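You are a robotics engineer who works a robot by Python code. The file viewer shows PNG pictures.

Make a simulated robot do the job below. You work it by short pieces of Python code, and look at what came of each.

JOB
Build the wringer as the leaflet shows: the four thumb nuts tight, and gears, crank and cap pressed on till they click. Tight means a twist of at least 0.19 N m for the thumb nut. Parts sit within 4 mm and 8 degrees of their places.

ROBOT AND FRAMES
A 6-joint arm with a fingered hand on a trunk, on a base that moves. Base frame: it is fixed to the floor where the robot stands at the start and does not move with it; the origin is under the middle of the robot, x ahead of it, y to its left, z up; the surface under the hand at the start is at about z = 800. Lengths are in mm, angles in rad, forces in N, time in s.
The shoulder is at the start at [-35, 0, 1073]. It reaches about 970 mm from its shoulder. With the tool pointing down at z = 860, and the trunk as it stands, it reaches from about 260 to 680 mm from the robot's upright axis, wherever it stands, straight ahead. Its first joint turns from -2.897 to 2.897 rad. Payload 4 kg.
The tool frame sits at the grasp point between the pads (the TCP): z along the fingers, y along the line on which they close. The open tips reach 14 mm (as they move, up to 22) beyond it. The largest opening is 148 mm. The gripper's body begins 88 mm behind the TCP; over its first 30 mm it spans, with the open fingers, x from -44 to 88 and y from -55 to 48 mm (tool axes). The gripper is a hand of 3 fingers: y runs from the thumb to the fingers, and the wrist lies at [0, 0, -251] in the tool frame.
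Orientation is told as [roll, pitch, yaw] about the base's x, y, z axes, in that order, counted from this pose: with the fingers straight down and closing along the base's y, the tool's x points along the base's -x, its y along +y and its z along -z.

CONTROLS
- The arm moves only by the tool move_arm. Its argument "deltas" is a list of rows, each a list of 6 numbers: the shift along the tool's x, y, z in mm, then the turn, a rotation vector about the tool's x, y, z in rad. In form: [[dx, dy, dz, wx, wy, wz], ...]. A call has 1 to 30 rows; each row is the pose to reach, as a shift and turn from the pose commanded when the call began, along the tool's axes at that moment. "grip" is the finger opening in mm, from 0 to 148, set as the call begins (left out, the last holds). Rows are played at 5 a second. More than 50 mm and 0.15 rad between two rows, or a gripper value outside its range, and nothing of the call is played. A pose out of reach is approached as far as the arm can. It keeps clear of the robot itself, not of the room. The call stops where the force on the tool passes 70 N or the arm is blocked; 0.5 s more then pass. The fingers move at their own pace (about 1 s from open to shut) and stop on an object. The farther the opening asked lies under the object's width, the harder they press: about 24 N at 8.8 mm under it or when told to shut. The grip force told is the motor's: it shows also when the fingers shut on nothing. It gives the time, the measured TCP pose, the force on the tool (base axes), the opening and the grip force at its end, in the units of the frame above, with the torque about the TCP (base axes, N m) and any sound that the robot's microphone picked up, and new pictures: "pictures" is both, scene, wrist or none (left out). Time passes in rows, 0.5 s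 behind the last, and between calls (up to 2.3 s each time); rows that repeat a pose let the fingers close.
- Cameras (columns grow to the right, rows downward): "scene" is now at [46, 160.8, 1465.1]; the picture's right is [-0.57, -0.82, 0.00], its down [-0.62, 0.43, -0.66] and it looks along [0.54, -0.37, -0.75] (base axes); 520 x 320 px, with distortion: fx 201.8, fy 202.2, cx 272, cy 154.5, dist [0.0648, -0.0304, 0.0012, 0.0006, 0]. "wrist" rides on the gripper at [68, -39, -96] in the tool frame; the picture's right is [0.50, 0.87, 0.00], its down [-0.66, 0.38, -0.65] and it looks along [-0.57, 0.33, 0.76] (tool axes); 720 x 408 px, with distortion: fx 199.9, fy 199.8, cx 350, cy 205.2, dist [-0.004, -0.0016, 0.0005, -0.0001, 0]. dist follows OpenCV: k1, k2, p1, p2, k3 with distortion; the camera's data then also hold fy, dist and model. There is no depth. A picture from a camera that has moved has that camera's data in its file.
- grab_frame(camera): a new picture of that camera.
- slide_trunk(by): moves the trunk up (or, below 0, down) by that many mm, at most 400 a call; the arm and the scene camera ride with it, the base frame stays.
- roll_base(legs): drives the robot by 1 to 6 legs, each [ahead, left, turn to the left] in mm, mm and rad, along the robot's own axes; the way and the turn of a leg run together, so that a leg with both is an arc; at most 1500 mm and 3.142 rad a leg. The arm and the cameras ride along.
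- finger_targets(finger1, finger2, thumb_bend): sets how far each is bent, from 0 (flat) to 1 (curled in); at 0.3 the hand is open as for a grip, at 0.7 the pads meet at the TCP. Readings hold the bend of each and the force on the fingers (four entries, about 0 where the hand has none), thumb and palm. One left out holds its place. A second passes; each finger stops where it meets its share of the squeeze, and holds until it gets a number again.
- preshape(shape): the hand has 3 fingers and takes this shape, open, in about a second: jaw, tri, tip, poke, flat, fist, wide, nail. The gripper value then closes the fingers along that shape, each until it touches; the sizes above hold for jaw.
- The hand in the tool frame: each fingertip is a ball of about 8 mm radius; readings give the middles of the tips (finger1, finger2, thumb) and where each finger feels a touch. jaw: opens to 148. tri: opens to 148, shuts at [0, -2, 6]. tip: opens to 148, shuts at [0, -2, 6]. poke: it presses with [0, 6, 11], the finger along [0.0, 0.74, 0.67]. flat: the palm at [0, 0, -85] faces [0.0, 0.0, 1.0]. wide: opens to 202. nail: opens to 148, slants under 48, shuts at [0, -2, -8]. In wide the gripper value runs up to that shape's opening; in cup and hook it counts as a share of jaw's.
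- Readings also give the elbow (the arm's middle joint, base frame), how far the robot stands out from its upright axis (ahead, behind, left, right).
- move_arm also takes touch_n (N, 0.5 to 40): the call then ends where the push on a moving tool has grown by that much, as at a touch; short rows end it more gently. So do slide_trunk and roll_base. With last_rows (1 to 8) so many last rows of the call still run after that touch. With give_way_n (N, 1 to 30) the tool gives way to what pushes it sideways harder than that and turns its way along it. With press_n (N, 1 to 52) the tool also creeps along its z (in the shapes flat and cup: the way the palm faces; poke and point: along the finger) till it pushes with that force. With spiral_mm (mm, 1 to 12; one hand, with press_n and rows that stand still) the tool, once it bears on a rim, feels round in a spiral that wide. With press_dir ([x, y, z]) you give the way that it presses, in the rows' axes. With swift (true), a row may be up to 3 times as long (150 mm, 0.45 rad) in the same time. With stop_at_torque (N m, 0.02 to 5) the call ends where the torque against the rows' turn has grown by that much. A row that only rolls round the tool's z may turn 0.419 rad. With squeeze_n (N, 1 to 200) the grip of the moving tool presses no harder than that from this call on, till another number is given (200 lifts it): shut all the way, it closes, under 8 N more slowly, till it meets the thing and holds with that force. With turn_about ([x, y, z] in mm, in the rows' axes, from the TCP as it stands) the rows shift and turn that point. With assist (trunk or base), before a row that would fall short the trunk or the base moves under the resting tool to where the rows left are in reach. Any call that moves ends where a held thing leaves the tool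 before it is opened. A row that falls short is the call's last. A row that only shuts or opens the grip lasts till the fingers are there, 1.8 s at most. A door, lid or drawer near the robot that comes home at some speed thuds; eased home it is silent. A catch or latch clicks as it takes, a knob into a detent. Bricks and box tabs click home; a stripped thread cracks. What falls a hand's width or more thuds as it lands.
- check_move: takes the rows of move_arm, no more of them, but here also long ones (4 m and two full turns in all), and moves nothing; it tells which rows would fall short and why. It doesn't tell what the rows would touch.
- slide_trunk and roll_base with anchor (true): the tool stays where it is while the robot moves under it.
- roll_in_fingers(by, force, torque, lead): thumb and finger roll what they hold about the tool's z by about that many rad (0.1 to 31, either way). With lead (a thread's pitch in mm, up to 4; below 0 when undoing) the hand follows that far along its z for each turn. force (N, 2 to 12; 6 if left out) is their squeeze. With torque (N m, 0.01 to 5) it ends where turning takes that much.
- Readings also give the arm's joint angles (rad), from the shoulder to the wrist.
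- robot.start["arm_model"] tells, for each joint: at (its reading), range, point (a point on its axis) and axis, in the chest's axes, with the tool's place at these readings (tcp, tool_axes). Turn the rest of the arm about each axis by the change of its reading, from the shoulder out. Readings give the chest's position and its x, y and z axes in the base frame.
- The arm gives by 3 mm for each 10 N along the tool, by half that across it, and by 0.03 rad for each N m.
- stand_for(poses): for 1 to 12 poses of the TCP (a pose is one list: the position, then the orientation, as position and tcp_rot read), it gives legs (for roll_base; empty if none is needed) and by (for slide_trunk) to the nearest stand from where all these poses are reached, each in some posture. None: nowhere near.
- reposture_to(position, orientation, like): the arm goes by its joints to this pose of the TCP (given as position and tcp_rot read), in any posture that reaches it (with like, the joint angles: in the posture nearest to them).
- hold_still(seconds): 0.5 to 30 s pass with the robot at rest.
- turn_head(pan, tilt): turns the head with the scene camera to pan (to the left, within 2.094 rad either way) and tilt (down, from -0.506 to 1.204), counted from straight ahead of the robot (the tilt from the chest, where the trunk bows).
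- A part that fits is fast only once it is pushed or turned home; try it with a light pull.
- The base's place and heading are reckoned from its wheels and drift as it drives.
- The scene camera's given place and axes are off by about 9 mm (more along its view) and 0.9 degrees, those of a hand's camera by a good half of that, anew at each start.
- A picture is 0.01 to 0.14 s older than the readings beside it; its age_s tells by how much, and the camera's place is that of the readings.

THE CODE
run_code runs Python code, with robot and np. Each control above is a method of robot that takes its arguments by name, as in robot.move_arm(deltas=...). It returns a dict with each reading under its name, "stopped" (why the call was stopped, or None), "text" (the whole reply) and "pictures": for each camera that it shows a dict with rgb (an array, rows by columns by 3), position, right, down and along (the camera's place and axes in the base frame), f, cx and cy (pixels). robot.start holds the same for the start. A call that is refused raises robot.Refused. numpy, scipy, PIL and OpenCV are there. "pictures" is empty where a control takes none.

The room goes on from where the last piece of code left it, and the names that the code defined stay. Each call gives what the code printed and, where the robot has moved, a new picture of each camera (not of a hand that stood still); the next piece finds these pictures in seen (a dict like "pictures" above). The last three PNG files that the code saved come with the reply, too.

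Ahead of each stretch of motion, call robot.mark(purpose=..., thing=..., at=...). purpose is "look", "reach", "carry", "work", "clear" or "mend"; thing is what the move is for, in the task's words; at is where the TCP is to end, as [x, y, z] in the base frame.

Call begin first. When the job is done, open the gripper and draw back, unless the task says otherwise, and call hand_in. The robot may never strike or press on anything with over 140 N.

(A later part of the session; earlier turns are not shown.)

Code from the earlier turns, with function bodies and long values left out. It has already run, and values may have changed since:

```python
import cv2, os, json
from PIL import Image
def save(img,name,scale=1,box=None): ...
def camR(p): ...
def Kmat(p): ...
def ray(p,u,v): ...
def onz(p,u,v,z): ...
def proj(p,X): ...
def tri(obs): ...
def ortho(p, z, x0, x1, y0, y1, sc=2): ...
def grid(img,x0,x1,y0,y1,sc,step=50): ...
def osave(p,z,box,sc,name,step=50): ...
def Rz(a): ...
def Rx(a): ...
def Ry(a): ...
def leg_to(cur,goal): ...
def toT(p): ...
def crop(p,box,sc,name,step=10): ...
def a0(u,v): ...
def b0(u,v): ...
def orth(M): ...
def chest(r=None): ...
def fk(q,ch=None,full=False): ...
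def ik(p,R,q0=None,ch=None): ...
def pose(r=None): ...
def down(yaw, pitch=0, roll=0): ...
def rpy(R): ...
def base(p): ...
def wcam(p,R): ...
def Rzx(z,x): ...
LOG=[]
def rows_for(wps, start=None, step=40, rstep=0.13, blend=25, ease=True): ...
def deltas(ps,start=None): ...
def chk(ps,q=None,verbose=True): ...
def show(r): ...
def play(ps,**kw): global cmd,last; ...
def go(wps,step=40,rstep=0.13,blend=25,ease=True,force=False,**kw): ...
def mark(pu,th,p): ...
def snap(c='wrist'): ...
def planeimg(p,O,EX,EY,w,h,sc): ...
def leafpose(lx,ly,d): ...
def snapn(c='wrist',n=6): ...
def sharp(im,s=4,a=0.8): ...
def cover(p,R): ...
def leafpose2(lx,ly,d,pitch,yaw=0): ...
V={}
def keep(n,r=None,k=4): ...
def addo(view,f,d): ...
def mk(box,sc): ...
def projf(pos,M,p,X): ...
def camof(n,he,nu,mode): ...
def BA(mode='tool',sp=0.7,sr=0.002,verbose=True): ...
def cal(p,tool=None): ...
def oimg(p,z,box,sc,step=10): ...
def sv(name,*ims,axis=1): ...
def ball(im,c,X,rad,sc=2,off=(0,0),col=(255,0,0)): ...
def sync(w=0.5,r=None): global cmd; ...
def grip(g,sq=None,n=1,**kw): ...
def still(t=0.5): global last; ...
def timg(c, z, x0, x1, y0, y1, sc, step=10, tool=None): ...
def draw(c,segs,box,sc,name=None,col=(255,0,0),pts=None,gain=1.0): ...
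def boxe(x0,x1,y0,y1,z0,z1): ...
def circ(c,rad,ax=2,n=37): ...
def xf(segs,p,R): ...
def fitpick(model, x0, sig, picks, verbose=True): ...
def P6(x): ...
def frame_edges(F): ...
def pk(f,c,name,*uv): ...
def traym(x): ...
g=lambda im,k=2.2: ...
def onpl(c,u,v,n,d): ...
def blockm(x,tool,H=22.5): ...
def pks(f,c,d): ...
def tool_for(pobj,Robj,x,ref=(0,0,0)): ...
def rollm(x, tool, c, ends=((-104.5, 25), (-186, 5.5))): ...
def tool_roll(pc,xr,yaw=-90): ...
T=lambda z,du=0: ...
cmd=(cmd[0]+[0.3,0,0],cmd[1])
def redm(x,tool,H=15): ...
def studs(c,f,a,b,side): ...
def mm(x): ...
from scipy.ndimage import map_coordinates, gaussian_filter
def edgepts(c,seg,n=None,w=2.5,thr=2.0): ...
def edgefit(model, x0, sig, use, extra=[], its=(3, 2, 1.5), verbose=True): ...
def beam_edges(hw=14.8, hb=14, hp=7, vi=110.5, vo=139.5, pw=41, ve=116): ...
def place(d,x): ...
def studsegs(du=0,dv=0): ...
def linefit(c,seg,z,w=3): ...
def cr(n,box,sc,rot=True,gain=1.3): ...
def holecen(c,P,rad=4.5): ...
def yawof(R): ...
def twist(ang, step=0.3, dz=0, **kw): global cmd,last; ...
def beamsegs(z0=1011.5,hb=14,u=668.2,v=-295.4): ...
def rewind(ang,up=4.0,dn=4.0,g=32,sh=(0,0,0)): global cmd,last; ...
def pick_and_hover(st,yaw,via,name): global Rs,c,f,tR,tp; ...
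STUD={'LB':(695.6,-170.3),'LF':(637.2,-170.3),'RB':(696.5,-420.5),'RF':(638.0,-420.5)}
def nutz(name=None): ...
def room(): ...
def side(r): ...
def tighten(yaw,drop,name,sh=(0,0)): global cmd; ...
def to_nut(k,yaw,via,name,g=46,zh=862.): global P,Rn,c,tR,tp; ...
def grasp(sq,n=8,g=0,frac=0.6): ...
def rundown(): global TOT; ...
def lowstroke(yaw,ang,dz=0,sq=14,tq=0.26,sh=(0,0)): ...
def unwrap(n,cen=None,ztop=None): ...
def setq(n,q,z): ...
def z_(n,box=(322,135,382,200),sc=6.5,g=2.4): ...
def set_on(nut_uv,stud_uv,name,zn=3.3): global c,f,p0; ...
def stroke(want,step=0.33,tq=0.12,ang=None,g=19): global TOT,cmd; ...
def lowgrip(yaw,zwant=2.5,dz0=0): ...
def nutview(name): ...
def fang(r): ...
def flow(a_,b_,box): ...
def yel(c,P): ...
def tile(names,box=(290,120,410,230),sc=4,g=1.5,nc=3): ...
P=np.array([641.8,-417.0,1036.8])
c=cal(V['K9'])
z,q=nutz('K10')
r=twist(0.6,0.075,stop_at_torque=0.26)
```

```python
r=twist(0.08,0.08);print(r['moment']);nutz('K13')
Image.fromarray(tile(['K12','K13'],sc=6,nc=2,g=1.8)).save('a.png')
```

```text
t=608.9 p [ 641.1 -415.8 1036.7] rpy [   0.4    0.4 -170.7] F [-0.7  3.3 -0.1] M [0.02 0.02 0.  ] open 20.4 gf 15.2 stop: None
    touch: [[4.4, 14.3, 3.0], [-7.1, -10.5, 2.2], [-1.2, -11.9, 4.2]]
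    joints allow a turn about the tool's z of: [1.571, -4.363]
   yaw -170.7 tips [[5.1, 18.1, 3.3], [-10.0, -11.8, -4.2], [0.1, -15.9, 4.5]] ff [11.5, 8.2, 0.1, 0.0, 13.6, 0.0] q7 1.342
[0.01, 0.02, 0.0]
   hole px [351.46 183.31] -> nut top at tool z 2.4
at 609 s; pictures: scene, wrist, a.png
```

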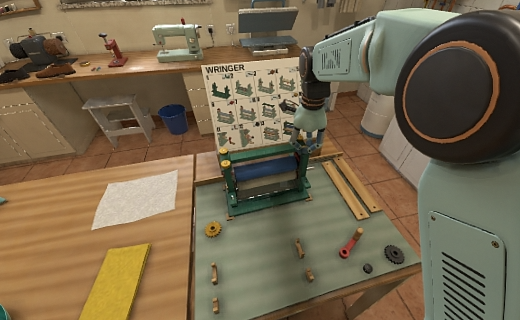

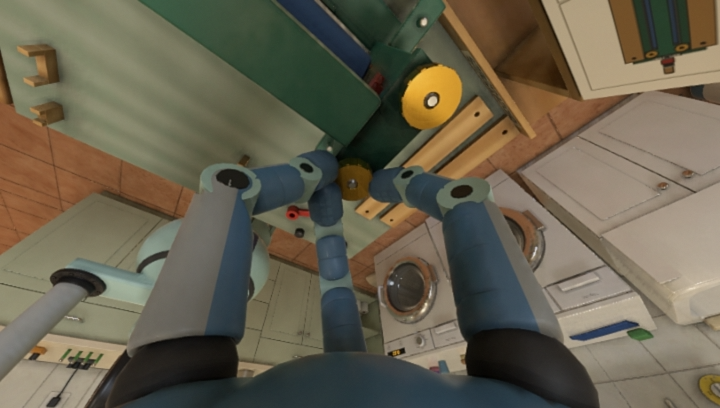

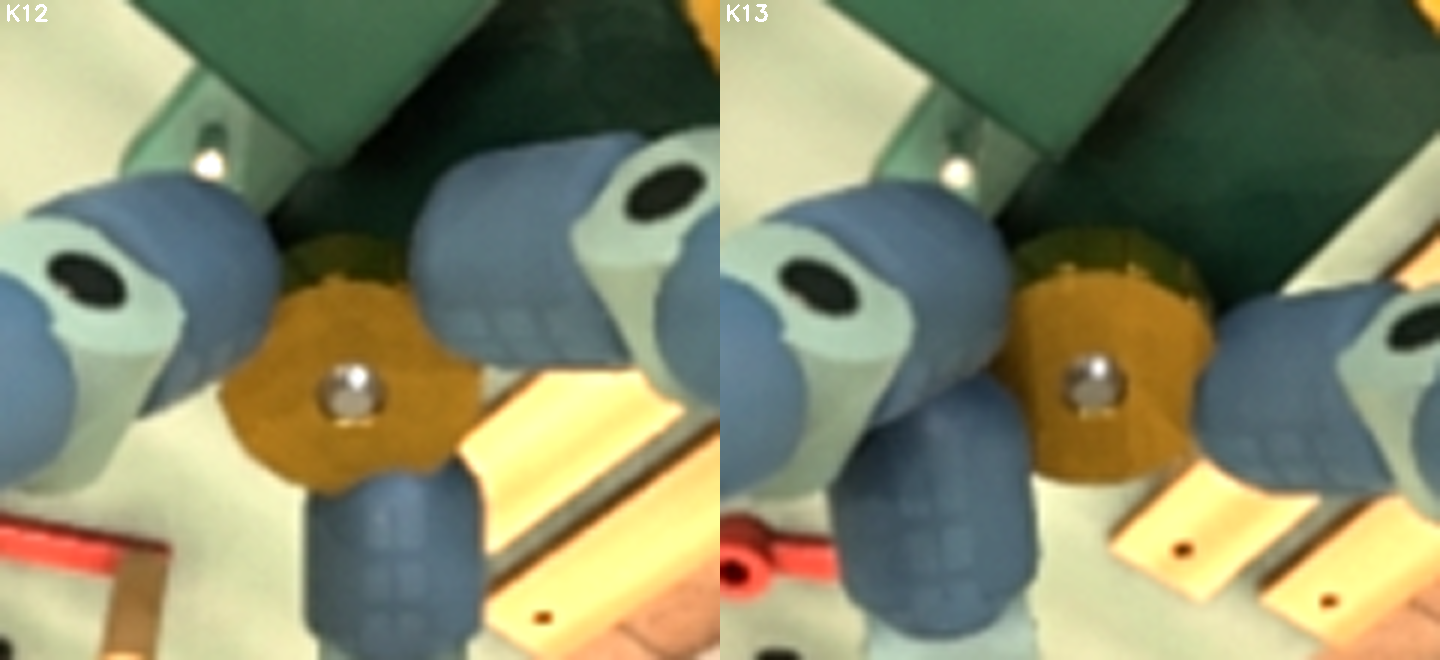

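```python
def fdef(r):
    t=np.array(r['fingertips']);o=[]
    for k,a0 in ((0,30),(1,150),(2,-90)):
        a0=np.radians(a0);o.append(-t[k,0]*np.sin(a0)+t[k,1]*np.cos(a0))
    return np.round(o,1)
for r in LOG:
    if any(abs(r['time']-t)<.06 for t in (323.6,326.6,327.1,327.9,328.4,392.2,395.8,396.3,475.8,477.5,482,482.5,486.8,492.4,492.9,497.3,605.7,608.2)):
        print(r['time'],'Mz',r['moment'][2],'gf',r['grip_force'],'tang',fdef(r),'sum',fdef(r).sum().round(1),r['fingertips'])
m=np.array([r['moment'] for r in LOG if r['grip_force']<0.3 and r['opening']>28 and max(r['finger forces'])<.3 and r['time']>240]);print(len(m),m.mean(0),m.std(0))
Image.fromarray(tile(['N15','N16','N26b','K11','K12','N39'],sc=4,g=1.5)).save('a.png')
```

```text
323.6 Mz -0.03 gf 13.9 tang [0.1 0.5 0.4] sum 1.0 [[15.0, 8.8, 6.1], [-15.3, 8.3, 5.7], [0.4, -18.1, 6.6]]
326.6 Mz 0.22 gf 20.2 tang [-1.8 -1.8  0.4] sum -3.2 [[16.8, 7.6, 5.9], [-12.7, 9.4, 4.4], [0.4, -18.1, 6.6]]
327.1 Mz 0.25 gf 19.6 tang [-1.8 -1.1  0.4] sum -2.5 [[16.8, 7.6, 5.9], [-14.0, 9.4, 5.5], [0.4, -18.1, 6.6]]
327.9 Mz 0.27 gf 19.9 tang [-1.8 -1.1  0.4] sum -2.5 [[16.8, 7.6, 5.9], [-14.0, 9.4, 5.5], [0.4, -18.1, 6.6]]
328.4 Mz 0.32 gf 19.9 tang [-1.8 -1.1  0.4] sum -2.5 [[16.8, 7.6, 5.9], [-14.0, 9.4, 5.5], [0.4, -18.1, 6.6]]
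392.2 Mz 0.01 gf 13.8 tang [ 0.8 -0.1 -0. ] sum 0.7 [[15.1, 9.6, 5.6], [-15.1, 8.8, 4.9], [0.0, -18.4, 6.3]]
395.8 Mz 0.29 gf 20.6 tang [-0.9 -0.1 -0. ] sum -1.0 [[15.2, 7.7, 6.1], [-15.1, 8.8, 4.9], [0.0, -18.4, 6.3]]
396.3 Mz 0.27 gf 20.0 tang [-0.9 -0.1 -0. ] sum -1.0 [[15.2, 7.7, 6.1], [-15.1, 8.8, 4.9], [0.0, -18.4, 6.3]]
475.8 Mz 0.02 gf 14.4 tang [-1.4  0.2 -0.2] sum -1.4 [[15.4, 7.3, 4.5], [-16.1, 9.1, 5.7], [-0.2, -17.9, 5.5]]
477.5 Mz 0.13 gf 14.1 tang [-2.7  0.  -0.4] sum -3.1 [[15.7, 6.0, 5.1], [-16.9, 9.7, 5.7], [-0.4, -17.8, 4.8]]
482.0 Mz 0.14 gf 17.7 tang [ 2.8  2.2 -0.4] sum 4.6 [[11.8, 10.0, 4.9], [-16.8, 7.2, 5.8], [-0.4, -17.8, 4.8]]
482.5 Mz 0.08 gf 18.0 tang [ 3.3  2.4 -0.4] sum 5.3 [[13.4, 11.5, 5.1], [-16.2, 6.6, 5.2], [-0.4, -17.8, 4.8]]
486.8 Mz 0.01 gf 9.9 tang [-0.2 -0.6  0.1] sum -0.7 [[14.9, 8.4, 5.0], [-14.7, 9.2, 6.0], [0.1, -19.0, 4.4]]
492.4 Mz 0.24 gf 13.7 tang [ 0.9 -1.4  0.2] sum -0.3 [[14.9, 9.6, 5.8], [-14.6, 10.0, 4.4], [0.2, -17.9, 4.1]]
492.9 Mz 0.22 gf 13.6 tang [ 0.9 -1.4  0.2] sum -0.3 [[14.9, 9.6, 5.8], [-14.6, 10.0, 4.4], [0.2, -17.9, 4.1]]
497.3 Mz -0.06 gf 16.8 tang [-0.3  1.1  0.1] sum 0.9 [[16.1, 8.9, 4.9], [-17.5, 8.8, 4.8], [0.1, -16.4, 5.0]]
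605.7 Mz -0.01 gf 10.2 tang [ 1.2  0.7 -0.1] sum 1.8 [[15.8, 10.5, 5.5], [-14.9, 7.8, 4.6], [-0.1, -17.5, 5.6]]
608.2 Mz 0.25 gf 14.7 tang [-2.6 -3.7 -0. ] sum -6.3 [[15.2, 5.8, 3.9], [-13.6, 12.1, 4.9], [0.0, -17.7, 4.3]]
42 [-0.003  0.002 -0.005] [0.02  0.021 0.018]
at 609 s; pictures: a.png
```

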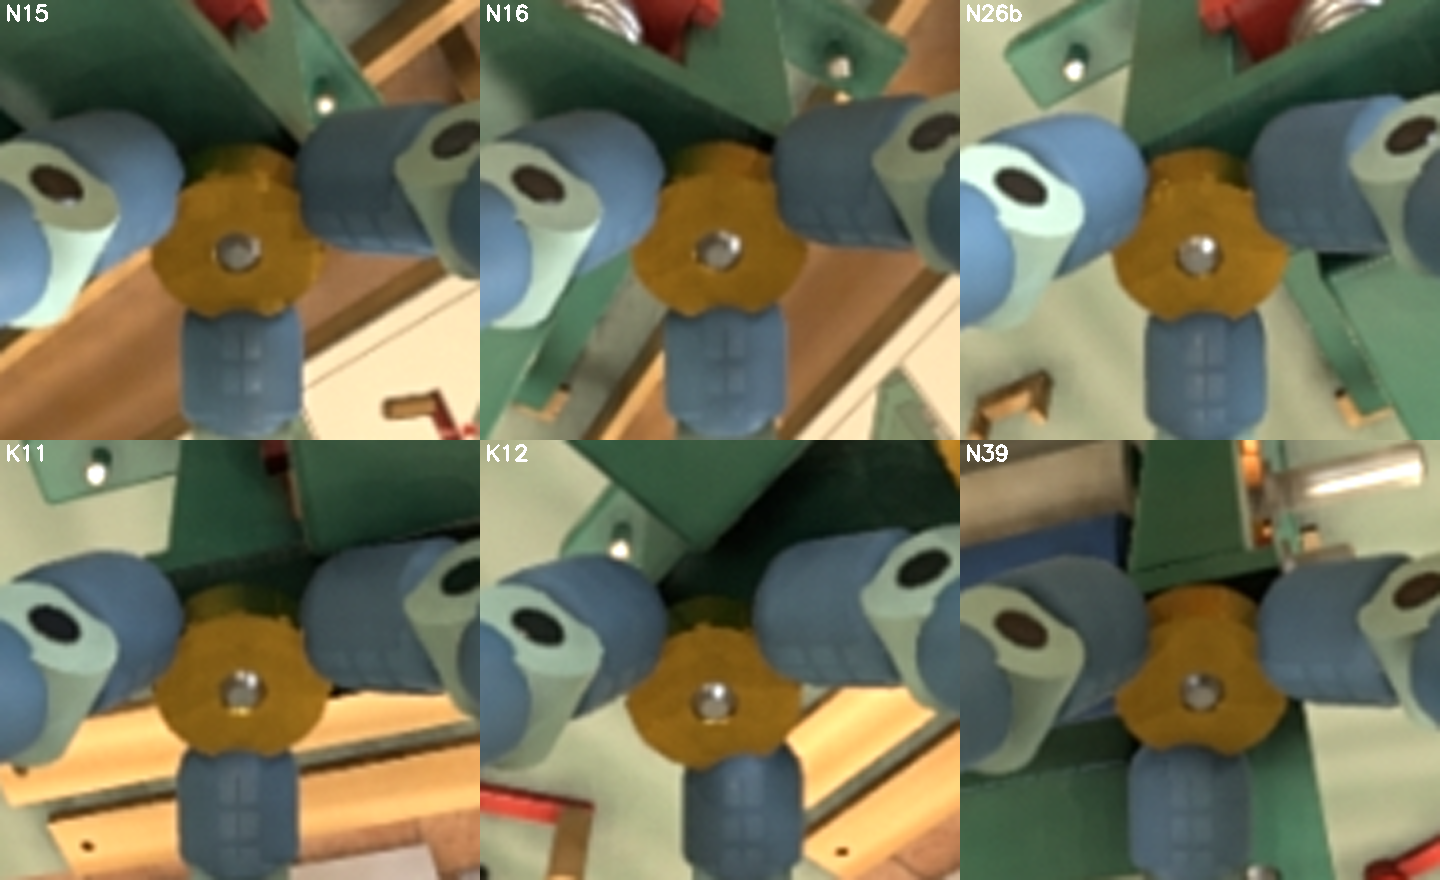

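```python
mark('mend','thumb nut',[640.9,-417.7,1037])
pc=np.array([640.3,-417.3,1036.8])
r=play([cmd,cmd]+rows_for([(pc,down(-145))],cmd,40,.145,ease=False),grip=32)
z,q=nutz('K14');keep('K14');c=cal(V['K14']);print('rel',(onz(c,*q,pose()[0][2]-3.1)-pose()[0]).round(1))
V['K14']['q']=q;V['K14']['z']=3.1
Image.fromarray(unwrap('K14')).save('b.png')
Image.fromarray(tile(['K14','N26','K10'],sc=4,g=1.5)).save('a.png')
```

```text
t=611.3 p [ 641.9 -418.1 1038. ] rpy [   0.4    0.5 -144.7] F [-1.3  0.6  1.4] M [ 0.02  0.06 -0.03] open 29.8 gf 0.0 stop: None
    touch: [-, [-10.4, -8.9, 2.9], -]
    joints allow a turn about the tool's z of: [2.094, -3.84]
   hole px [348.98 182.84] -> nut top at tool z 2.8
K14 cam in tool [ 68.5 -40.  -94.7] tips [[11.4, 20.6, 4.2], [-14.9, -9.7, -2.8], [0.7, -22.1, 5.5]] [0.64, 0.72, 0.62]
rel [-0.2 -0.  -3.1]
at 611 s; pictures: scene, wrist, b.png, a.png
```

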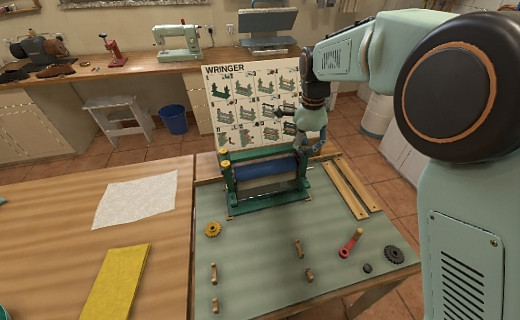

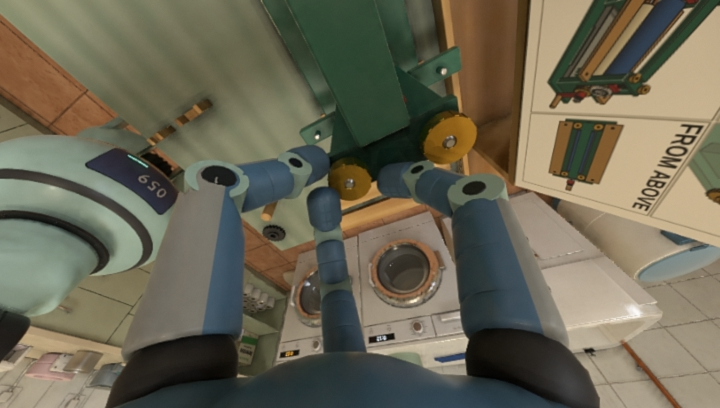

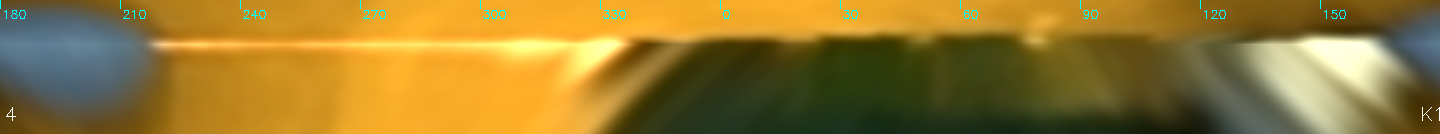

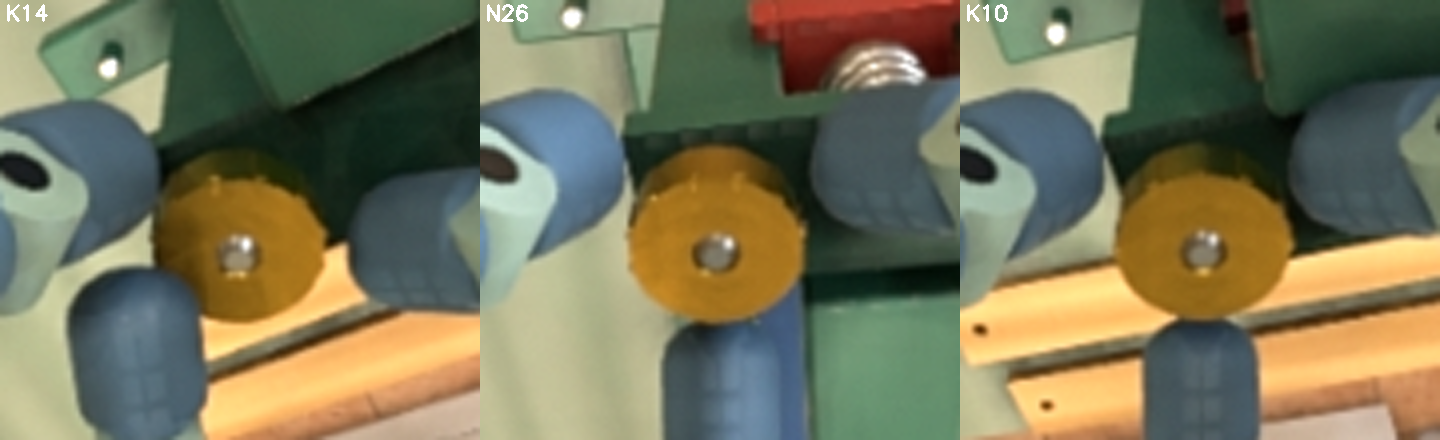

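```python
r=grip(44,n=1);nutz('K15')
Image.fromarray(tile(['K14','K15','N26'],sc=4,g=1.5)).save('a.png')
```

```text
t=612.2 p [ 642.2 -418.3 1037.8] rpy [   0.4    0.5 -144.8] F [-0.1 -0.4  0.3] M [ 0.01 -0.    0.04] open 46.0 gf 0.0 stop: None
    mean force: [-0.66, 0.21, 0.52]
    joints allow a turn about the tool's z of: [2.094, -3.84]
   tips [[24.8, 15.1, 6.5], [-27.2, 16.3, 5.1], [0.1, -30.4, 5.2]] ff [0.0, 0.0, 0.0, 0.0, 0.0, 0.0] [0.59, 0.57, 0.57]
   hole px [348.31 183.49] -> nut top at tool z 2.2
at 612 s; pictures: scene, wrist, a.png
```

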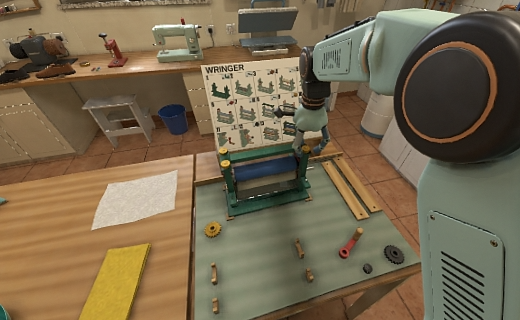

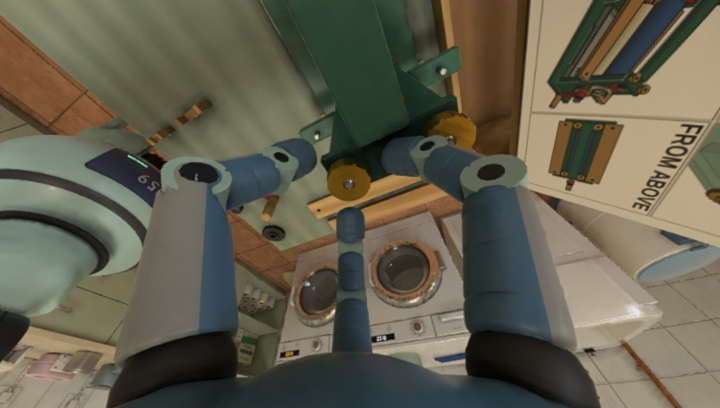

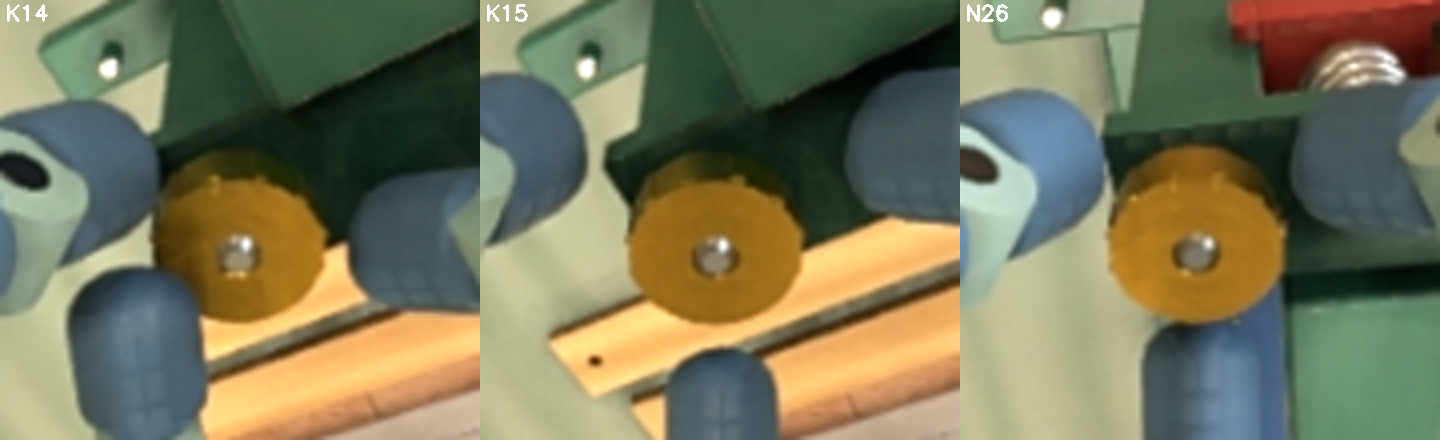

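```python
mark('work','thumb nut',cmd[0])
r=grip(0,19,n=4)
if abs(fdef(r)).max()<2.5:
    r=twist(0.5,0.05,stop_at_torque=0.25);print(r['moment'],fdef(r))
    r=still(0.5);print(r['moment'],fdef(r))
nutz('K16');Image.fromarray(tile(['K15','K16','N26b'],sc=4,g=1.5)).save('a.png')
```

```text
t=613.9 p [ 643.7 -416.5 1037.2] rpy [   0.4    0.5 -144.8] F [0.3 0.7 0.5] M [-0.02  0.01  0.02] open 23.6 gf 19.3 stop: None
    mean force: [-0.1, -0.02, 0.07]
    touch: [[9.9, 6.1, 5.6], [-10.7, 5.8, 5.1], [0.2, -12.9, 6.0]]
    joints allow a turn about the tool's z of: [2.094, -3.84]
   tips [[15.4, 8.1, 5.2], [-14.6, 8.4, 4.8], [0.0, -18.1, 4.4]] ff [15.4, 15.8, 0.0, 0.0, 16.3, 0.1] [0.66, 0.65, 0.64]
t=617.6 p [ 639.6 -416.1 1037.9] rpy [   0.1    0.  -173.2] F [-6.9  3.1  2.3] M [ 0.03  0.05 -0.02] open 15.1 gf 19.1 stop: None
    touch: [[-2.3, 13.1, 4.0], [-6.0, -9.5, 4.5], [-2.4, -11.8, 4.8]]
    joints allow a turn about the tool's z of: [1.571, -4.363]
   yaw -173.2 tips [[-7.6, 15.5, -3.5], [-8.5, -10.8, -2.7], [0.3, -16.3, 5.9]] ff [16.1, 16.6, 0.1, 0.0, 18.0, 0.1] q7 1.384
[0.01, 0.06, -0.02] [17.2 13.6  0.3]
t=618.1 p [ 638.6 -415.5 1038.7] rpy [   0.     0.2 -173.4] F [-7.8  4.4  5.1] M [0.01 0.06 0.03] open 13.2 gf 19.2 stop: None
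    mean force: [-7.94, 1.41, 3.73]
    touch: [[-3.1, 13.3, 4.8], [-5.9, -9.5, 3.8], [-1.6, -12.0, 5.3]]
   tips [[-7.6, 14.7, -3.3], [-8.5, -10.8, -2.7], [0.3, -16.3, 5.9]] ff [14.5, 19.1, 0.0, 0.0, 21.1, 0.1] [0.75, 0.74, 0.66]
[-0.01, 0.06, 0.03] [16.5 13.6  0.3]
   hole px [353.17 179.76] -> nut top at tool z 5.7
at 618 s; pictures: scene, wrist, a.png
```

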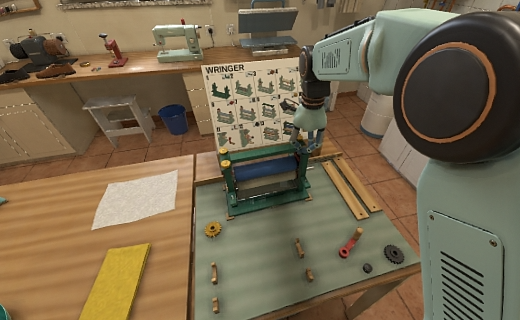

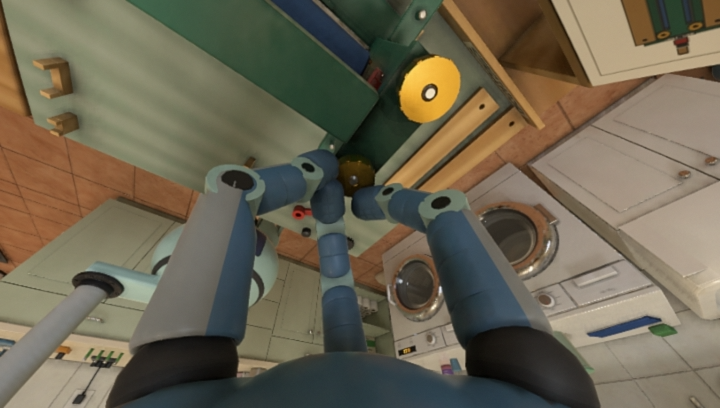

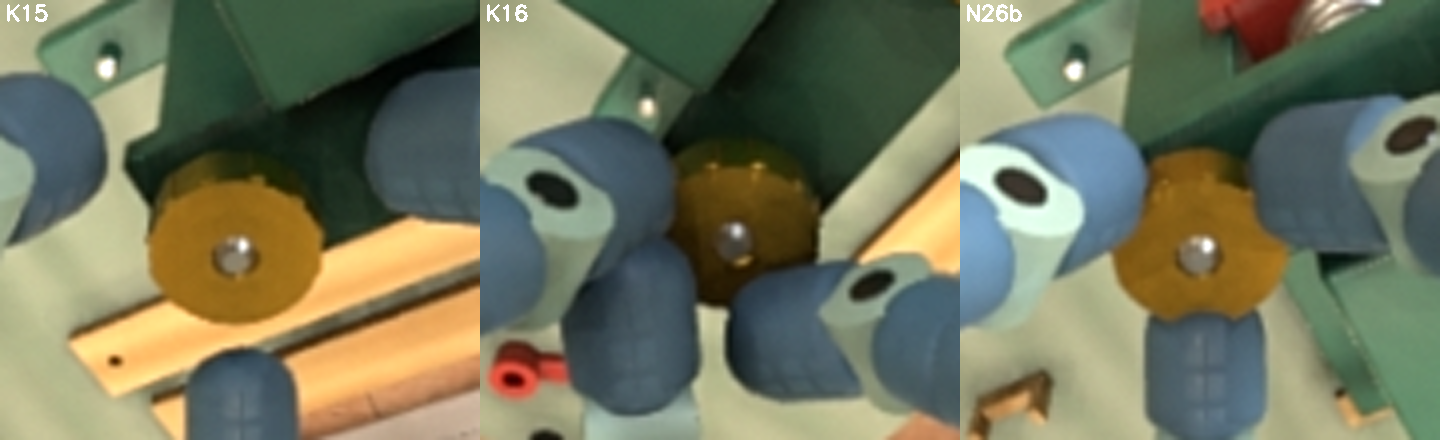

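```python
from scipy.ndimage import gaussian_filter
def holepx(p,q0=(349.5,181.)):
    im=p['rgb'].astype(float);q=np.array(q0,float)
    yy,xx=np.mgrid[int(q[1])-16:int(q[1])+16,int(q[0])-16:int(q[0])+16];a_=im[yy,xx];red=a_[...,0]-a_[...,2]
    for it in range(6):
        m_=np.hypot(xx-q[0],(yy-q[1])*1.2)<8.5;ring=(np.hypot(xx-q[0],(yy-q[1])*1.2)<12)&~m_
        w=np.clip(0.75*np.median(red[ring])-red,0,0.35*np.median(red[ring]))*m_;q=np.array([(w*xx).sum(),(w*yy).sum()])/w.sum()
    return q
def topview(n,q0=(349.5,181.),R_=15,sc=10):
    p=V[n];q=holepx(p,q0);cen=onz(p,*q,1033.7)
    g=np.arange(-R_,R_,1/sc);UU,VV=np.meshgrid(-g,-g,indexing='ij');Pp=cen+np.c_[UU.ravel(),VV.ravel(),0*UU.ravel()]
    qq=proj(p,Pp);im=np.stack([map_coordinates(p['rgb'][...,k].astype(float),[qq[:,1],qq[:,0]],order=3) for k in range(3)],1).reshape(len(g),len(g),3)
    l=np.log(im[...,0]+im[...,1]+5);m=((np.hypot(UU,VV)>4.2)&(np.hypot(UU,VV)<11.5)).astype(float)
    bg=gaussian_filter(l*m,2.0*sc)/(gaussian_filter(m,2.0*sc)+1e-6);h=(l-bg)*m
    return im,h
names=['K2','K3','K4','K5','K6_0','K7','K9','K10','K11','K12','K13','K14','K15','K16']
ims=[]
for n in names:
    im,h=topview(n);o=np.clip(128+h*3000,0,255).astype(np.uint8);o=np.dstack([o]*3).copy();cv2.putText(o,n,(5,20),0,.7,(255,255,0),2);ims.append(o)
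ims.append(ims[0]*0)
Image.fromarray(np.concatenate([np.concatenate(ims[i:i+5],1) for i in (0,5,10)],0)).save('a.png')
import re
print(set(l.split(':')[0] for r in LOG for l in r['text'].split('\n')))
```

```text
{'stopped in row 13', 'robot x, y, heading', 'stands out', 'position', 'fingertips', 'head pan, tilt', 'stopped in row 8', 'elbow', 'grip_force', "joints allow a turn about the tool's z of", 'time', 'stopped in row 19', 'chest position', 'joint angles', 'stopped in row 4', 'bend', 'mean force', 'stopped in row 2', 'stopped in row 20', 'stopped in row 12', 'tcp_rot', 'touch', 'stopped in row 9', 'moment', 'stopped in row 11', 'opening', 'chest axes', 'stopped in row 21', 'trunk travel left (down, up)', 'the tool went since the first touch', 'stopped in row 7', 'stopped in row 6', 'finger forces', 'shape', 'contact_force'}
at 618 s; pictures: a.png
```

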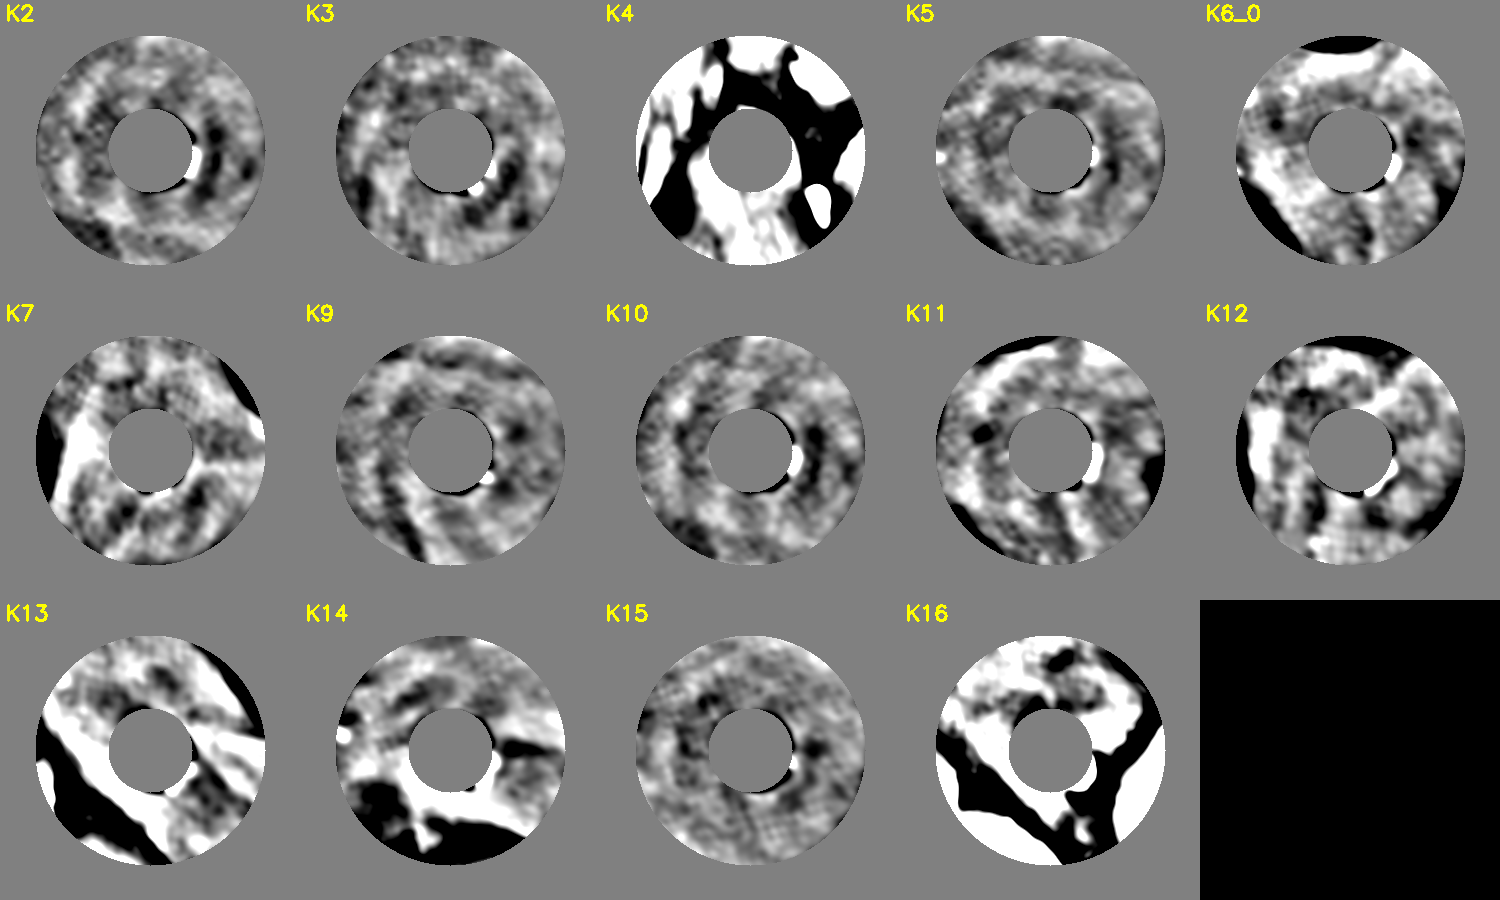

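```python
def strip(n,q0=(349.5,181.)):
    p=V[n];q=holepx(p,q0);cen=onz(p,*q,1033.7)
    cd=np.degrees(np.arctan2(*(p['position']-cen)[[1,0]]))
    A=np.radians(np.arange(-30,130,.125));out=[]
    rows=[(rr,0) for rr in np.arange(11,13.2,.08)]+[(13.2,-d) for d in np.arange(0,7,.14)]
    for rr,dz in rows:
        Pp=cen+np.c_[rr*np.cos(A),rr*np.sin(A),np.full(len(A),dz)];qq=proj(p,Pp)
        out.append(np.stack([map_coordinates(p['rgb'][...,k].astype(float),[qq[:,1],qq[:,0]],order=3) for k in range(3)],1))
    im=np.clip(np.array(out)*2.2,0,255).astype(np.uint8).copy()
    for a_ in range(-30,130,10): 
        x=(a_+30)*8;cv2.line(im,(x,0),(x,5),(0,255,255),1)
        if a_%30==20: cv2.putText(im,str(a_),(x+2,14),0,.4,(0,255,255),1)
    cv2.putText(im,n+' %.0f'%cd,(1130,60),0,.6,(255,255,255),1)
    return im
ims=[strip(n) for n in ['K2','K3','K5','K6_0','K6_1','K6_2','K6_3','K6_4','K9','K10','K11','K12','K13','K14','K15','K16']]
Image.fromarray(np.concatenate(ims,0)).save('a.png')
```

```text
at 618 s; pictures: a.png
```

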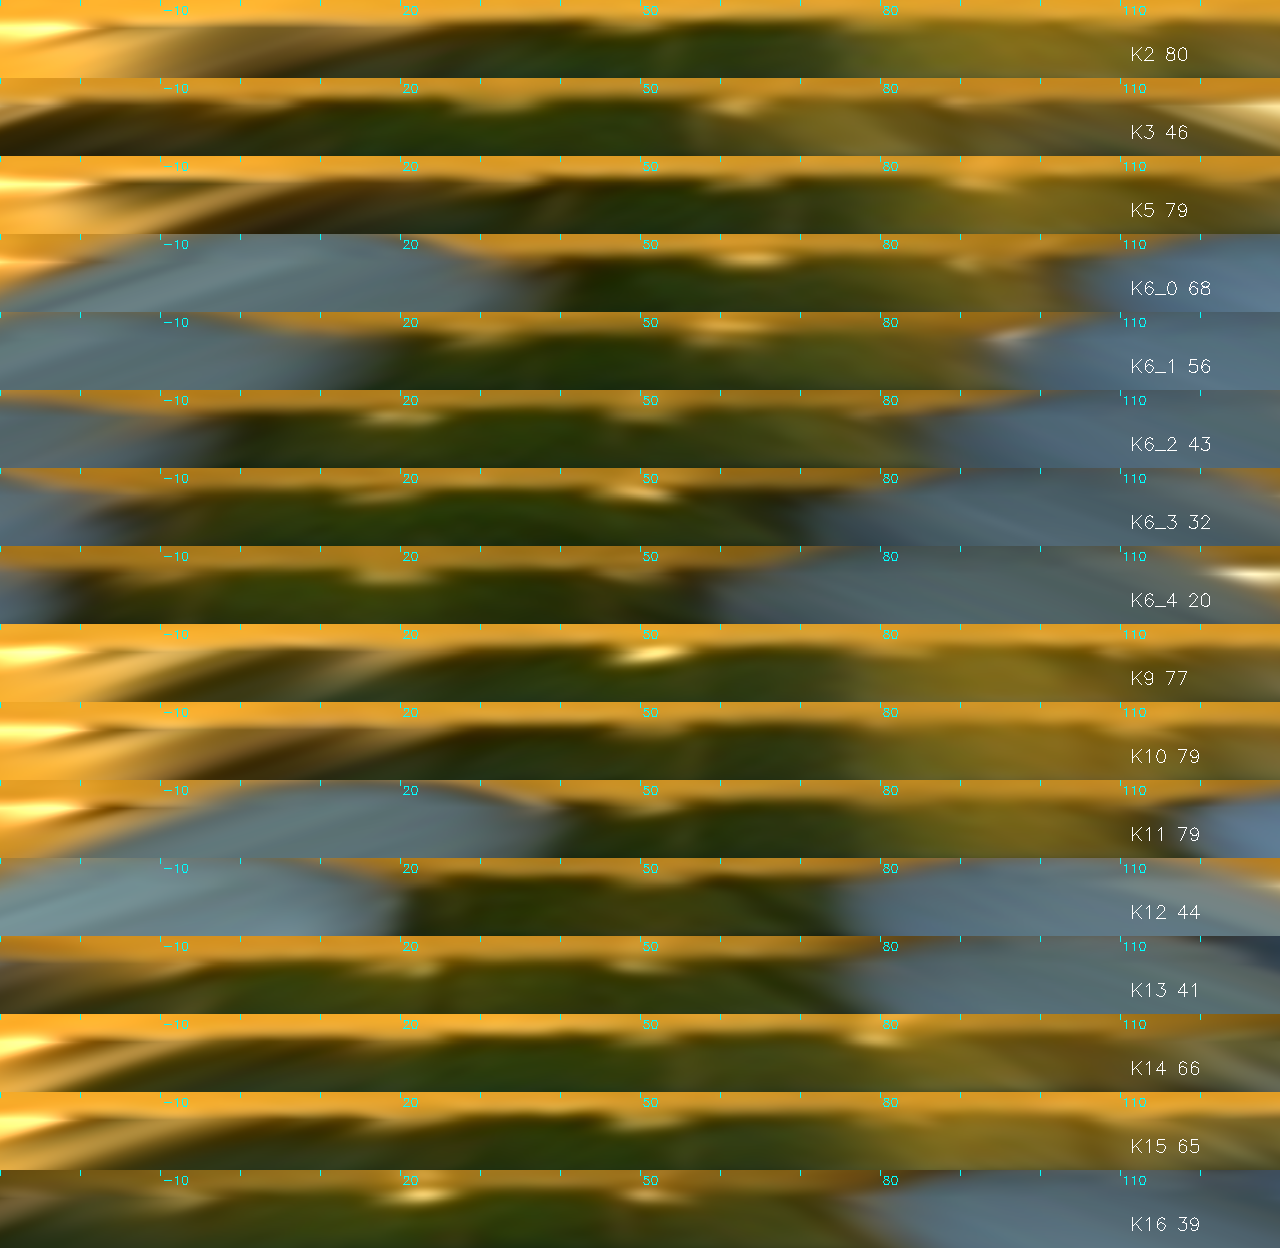

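```python
mark('clear','thumb nut',[641,-419,1062])
pc,Rc=cmd
r=play([cmd,cmd,(pc+[0,0,4],Rc),(pc+[0,-1,14],Rc),(pc+[0,-2,25],Rc)],grip=46);print(r['fingertips'])
keep('K17')
def strip2(n,P,A0=-180,A1=180,sc=4):
    p=V[n];q=holepx(p,proj(p,P)[0]);cen=onz(p,*q,1033.7)
    cd=np.degrees(np.arctan2(*(p['position']-cen)[[1,0]]))
    A=np.radians(np.arange(A0,A1,1/sc));out=[]
    rows=[(rr,0) for rr in np.arange(11,14.6,.06)]+[(13.2,-d) for d in np.arange(0,5,.14)]
    for rr,dz in rows:
        Pp=cen+np.c_[rr*np.cos(A),rr*np.sin(A),np.full(len(A),dz)];qq=proj(p,Pp)
        out.append(np.stack([map_coordinates(p['rgb'][...,k].astype(float),[qq[:,1],qq[:,0]],order=3) for k in range(3)],1))
    im=np.clip(np.array(out)*1.5,0,255).astype(np.uint8).copy()
    for a_ in range(A0,A1,30): 
        x=(a_-A0)*sc;cv2.line(im,(x,0),(x,10),(0,255,255),1);cv2.putText(im,str(a_),(x+2,14),0,.4,(0,255,255),1)
    cv2.putText(im,n+' %.0f'%cd,(10,80),0,.6,(255,255,255),1)
    return im
ims=[strip2(n,P) for n,P in [('N38',(696.5,-420.5,1033.7)),('N39',(696.5,-420.5,1033.7)),('K1',(696.5,-420.5,1033.7)),('N43',(696.5,-420.5,1033.7)),('K3',(696.5,-420.5,1033.7)),('K7',(700,-417,1033.7)),('K12',(700,-417,1033.7)),('K16',(700,-417,1033.7)),('K17',(700,-417,1033.7))] if n!='N43']
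Image.fromarray(np.concatenate(ims,0)).save('a.png')
```

```text
t=621.4 p [ 641.  -419.2 1061.3] rpy [   0.2    0.1 -173.5] F [ 0.1 -0.2 -0.8] M [-0.   -0.04  0.  ] open 46.3 gf 0.1 stop: None
    joints allow a turn about the tool's z of: [1.571, -4.363]
[[27.4, 15.1, 6.4], [-27.2, 15.6, 6.4], [0.3, -31.1, 6.0]]
K17 cam in tool [ 69.  -37.4 -96.7] tips [[27.4, 15.1, 6.4], [-27.2, 15.6, 6.4], [0.3, -31.1, 6.0]] [0.58, 0.58, 0.57]
code187:8: RuntimeWarning: invalid value encountered in divide
  w=np.clip(0.75*np.median(red[ring])-red,0,0.35*np.median(red[ring]))*m_;q=np.array([(w*xx).sum(),(w*yy).sum()])/w.sum()
numpy/_core/fromnumeric.py:3860: RuntimeWarning: Mean of empty slice.
  return _methods._mean(a, axis=axis, dtype=dtype,
numpy/_core/_methods.py:144: RuntimeWarning: invalid value encountered in scalar divide
  ret = ret.dtype.type(ret / rcount)
at 621 s; pictures: scene, wrist, a.png
```

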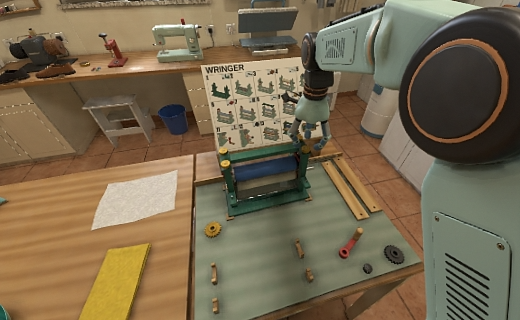

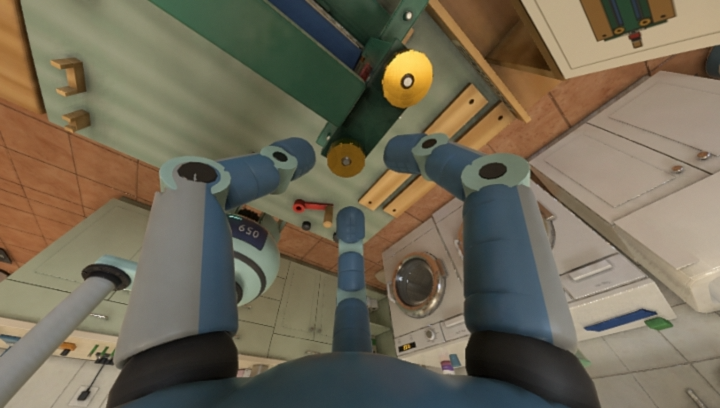

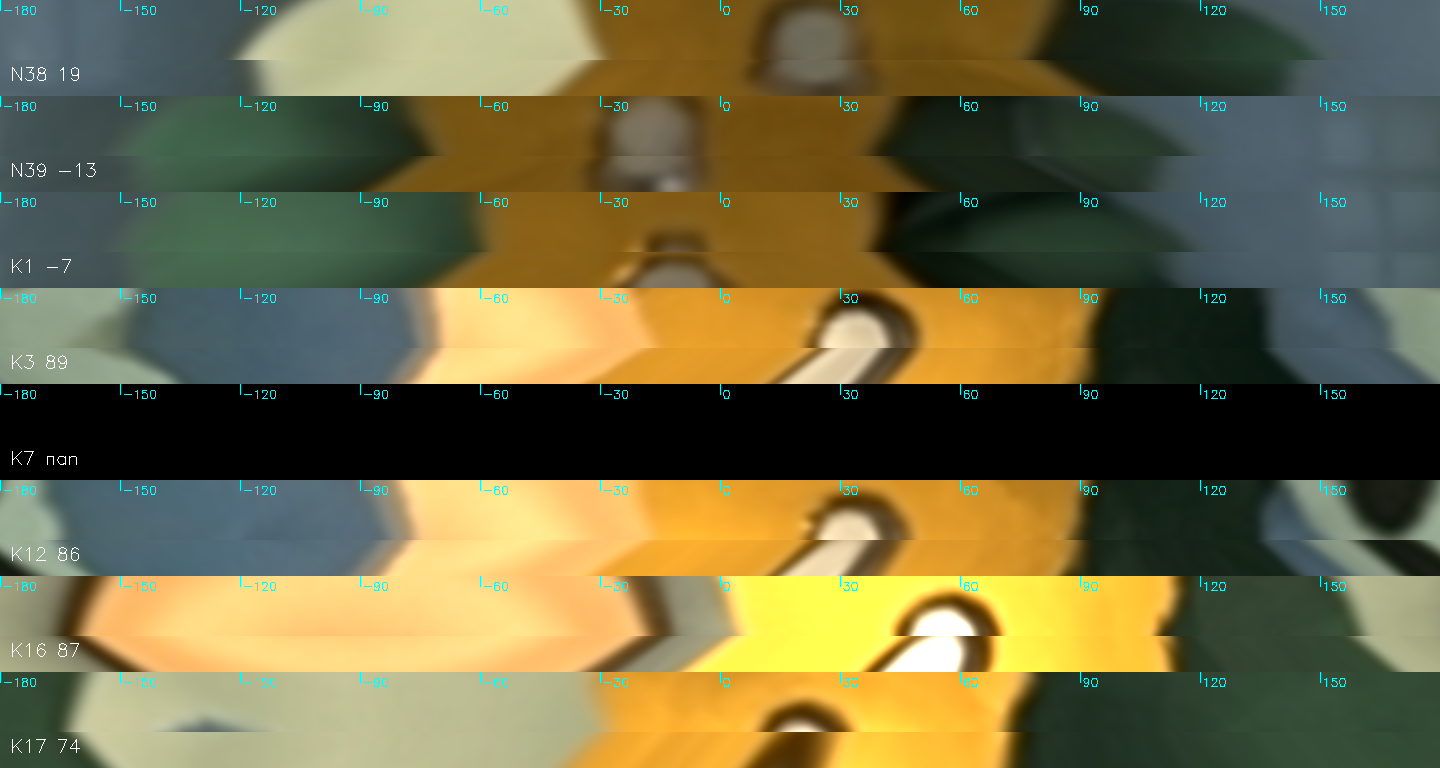

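```python
def strip3(n,q0,sc=4):
    p=V[n];im=p['rgb'].astype(float)
    q=np.array(q0,float);cen=onz(p,*q,1033.7);cd=np.degrees(np.arctan2(*(p['position']-cen)[[1,0]]))
    A=np.radians(np.arange(-180,180,1/sc));out=[]
    for rr in np.arange(10,16,.05):
        Pp=cen+np.c_[rr*np.cos(A),rr*np.sin(A),0*A];qq=proj(p,Pp)
        out.append(np.stack([map_coordinates(im[...,k],[qq[:,1],qq[:,0]],order=3) for k in range(3)],1))
    im=np.clip(np.array(out)*1.4,0,255).astype(np.uint8).copy()
    for a_ in range(-180,180,30): 
        x=(a_+180)*sc;cv2.line(im,(x,0),(x,10),(0,255,255),1);cv2.putText(im,str(a_),(x+2,14),0,.4,(0,255,255),1)
    cv2.putText(im,n+' %.0f'%cd,(10,110),0,.6,(255,255,255),1)
    return im
def blob(n,q0,r_=30):
    im=V[n]['rgb'].astype(float);yy,xx=np.mgrid[:408,:720]
    m=(im[...,0]>2.0*im[...,2])&(im[...,1]>1.6*im[...,2])&(im[...,0]>45)&(np.hypot(xx-q0[0],yy-q0[1])<r_+12)
    k=np.ones((3,3),np.uint8);m=cv2.morphologyEx(m.astype(np.uint8),cv2.MORPH_OPEN,k)
    nl,lab,st,ce=cv2.connectedComponentsWithStats(1-m)
    i=[j for j in range(1,nl) if 15<st[j,4]<500];return ce[i[np.argmin([np.hypot(*(ce[j]-q0)) for j in i])]]
ims=[strip3(n,holepx(V[n])) for n in ('N38','N39','K1')]
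for n,q0 in (('K3',(433,110)),('K12',(432,110)),('K16',(428,92)),('K17',(407,81))):
    q=blob(n,q0);print(n,q);ims.append(strip3(n,q))
Image.fromarray(np.concatenate(ims,0)).save('a.png')
```

```text
K3 [439.279 108.414]
K12 [432.841 109.177]
K16 [429.429  91.881]
K17 [407.061  80.878]
at 621 s; pictures: a.png
```

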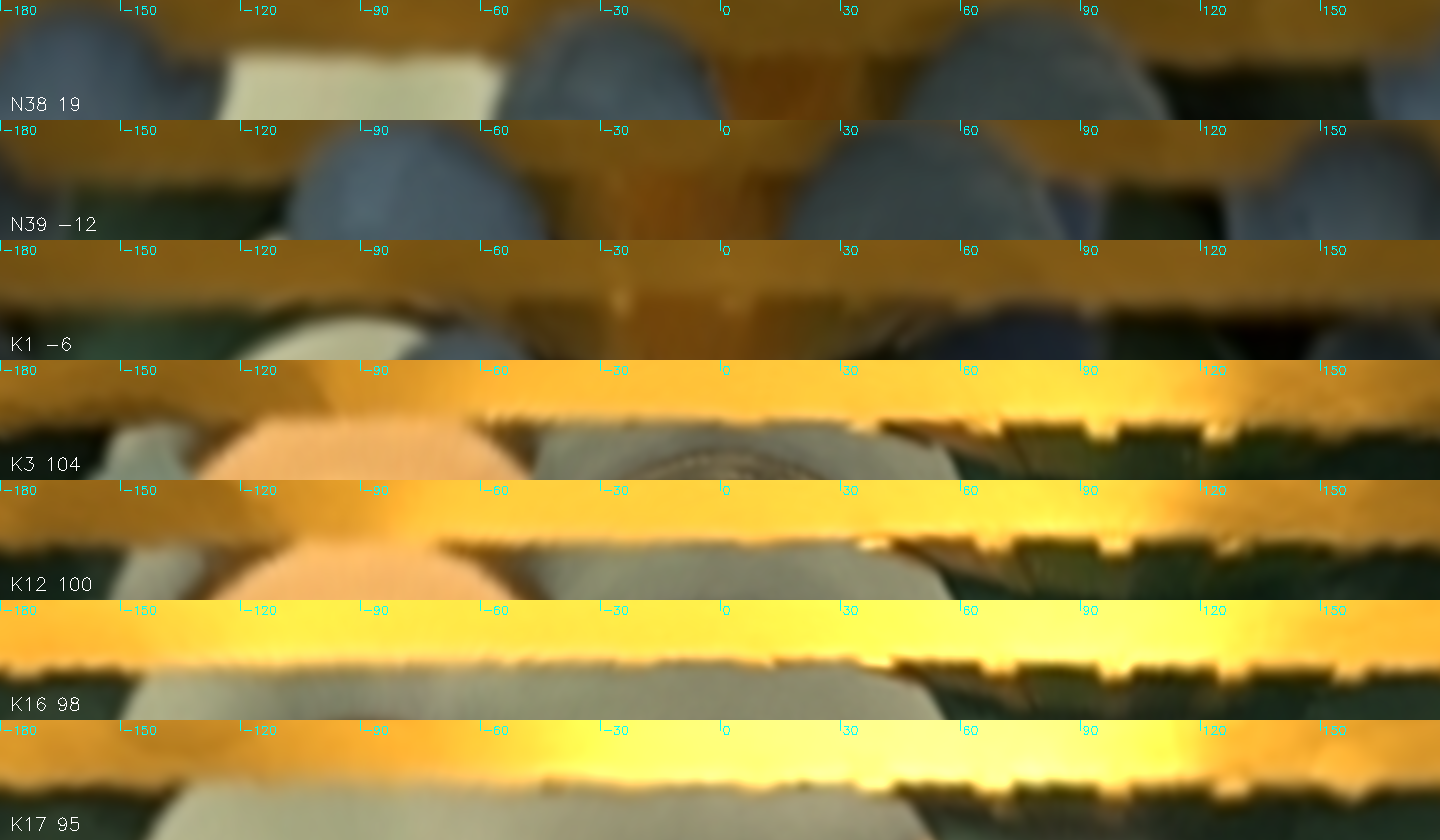

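```python
def phase(n,q):
    p=V[n];im=p['rgb'].astype(float);cen=onz(p,*q,1033.7)
    A=np.radians(np.arange(52,142,.25));o=0
    for rr in np.arange(13.1,13.9,.1):
        Pp=cen+np.c_[rr*np.cos(A),rr*np.sin(A),0*A];qq=proj(p,Pp);o=o+map_coordinates(im[...,0],[qq[:,1],qq[:,0]],order=3)
    o=o-np.polyval(np.polyfit(A,o,2),A)
    return np.degrees(np.angle((o*np.exp(12j*A)).sum()))/12,cen
for n,q0,qf in (('K3',(439,108),(349,183)),('K4',(420,80),(349,180)),('K6_2',(432,108),(350,178)),('K6_3',(415,80),(350,178)),('K8',(389,57),(348,167)),('K12',(432,110),(348,184)),('K16',(428,92),(353,180)),('K17',(407,81),(346,160))):
    try:
        q=blob(n,q0);ph,cen=phase(n,q);cf=onz(V[n],*holepx(V[n],qf),1033.7);d=cen-cf;a_=np.degrees(np.arctan2(d[1],d[0]))
        print(n,q.round(1),'phase %.1f line %.1f rel %.1f dist %.1f'%(ph,a_,ph-a_,np.hypot(*d[:2])))
    except Exception as e: print(n,e)
```

```text
K3 [439.3 108.4] phase 5.0 line 0.1 rel 4.9 dist 58.1
K4 attempt to get argmin of an empty sequence
K6_2 [438.6  93.5] phase 7.2 line 0.6 rel 6.6 dist 57.9
K6_3 attempt to get argmin of an empty sequence
K8 attempt to get argmin of an empty sequence
K12 [432.8 109.2] phase 8.1 line 1.2 rel 6.9 dist 57.7
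K16 [429.4  91.9] phase 8.7 line 1.0 rel 7.6 dist 58.2
K17 [407.1  80.9] phase 8.5 line 1.3 rel 7.2 dist 58.1
at 621 s; pictures: none, as the robot has not moved
```

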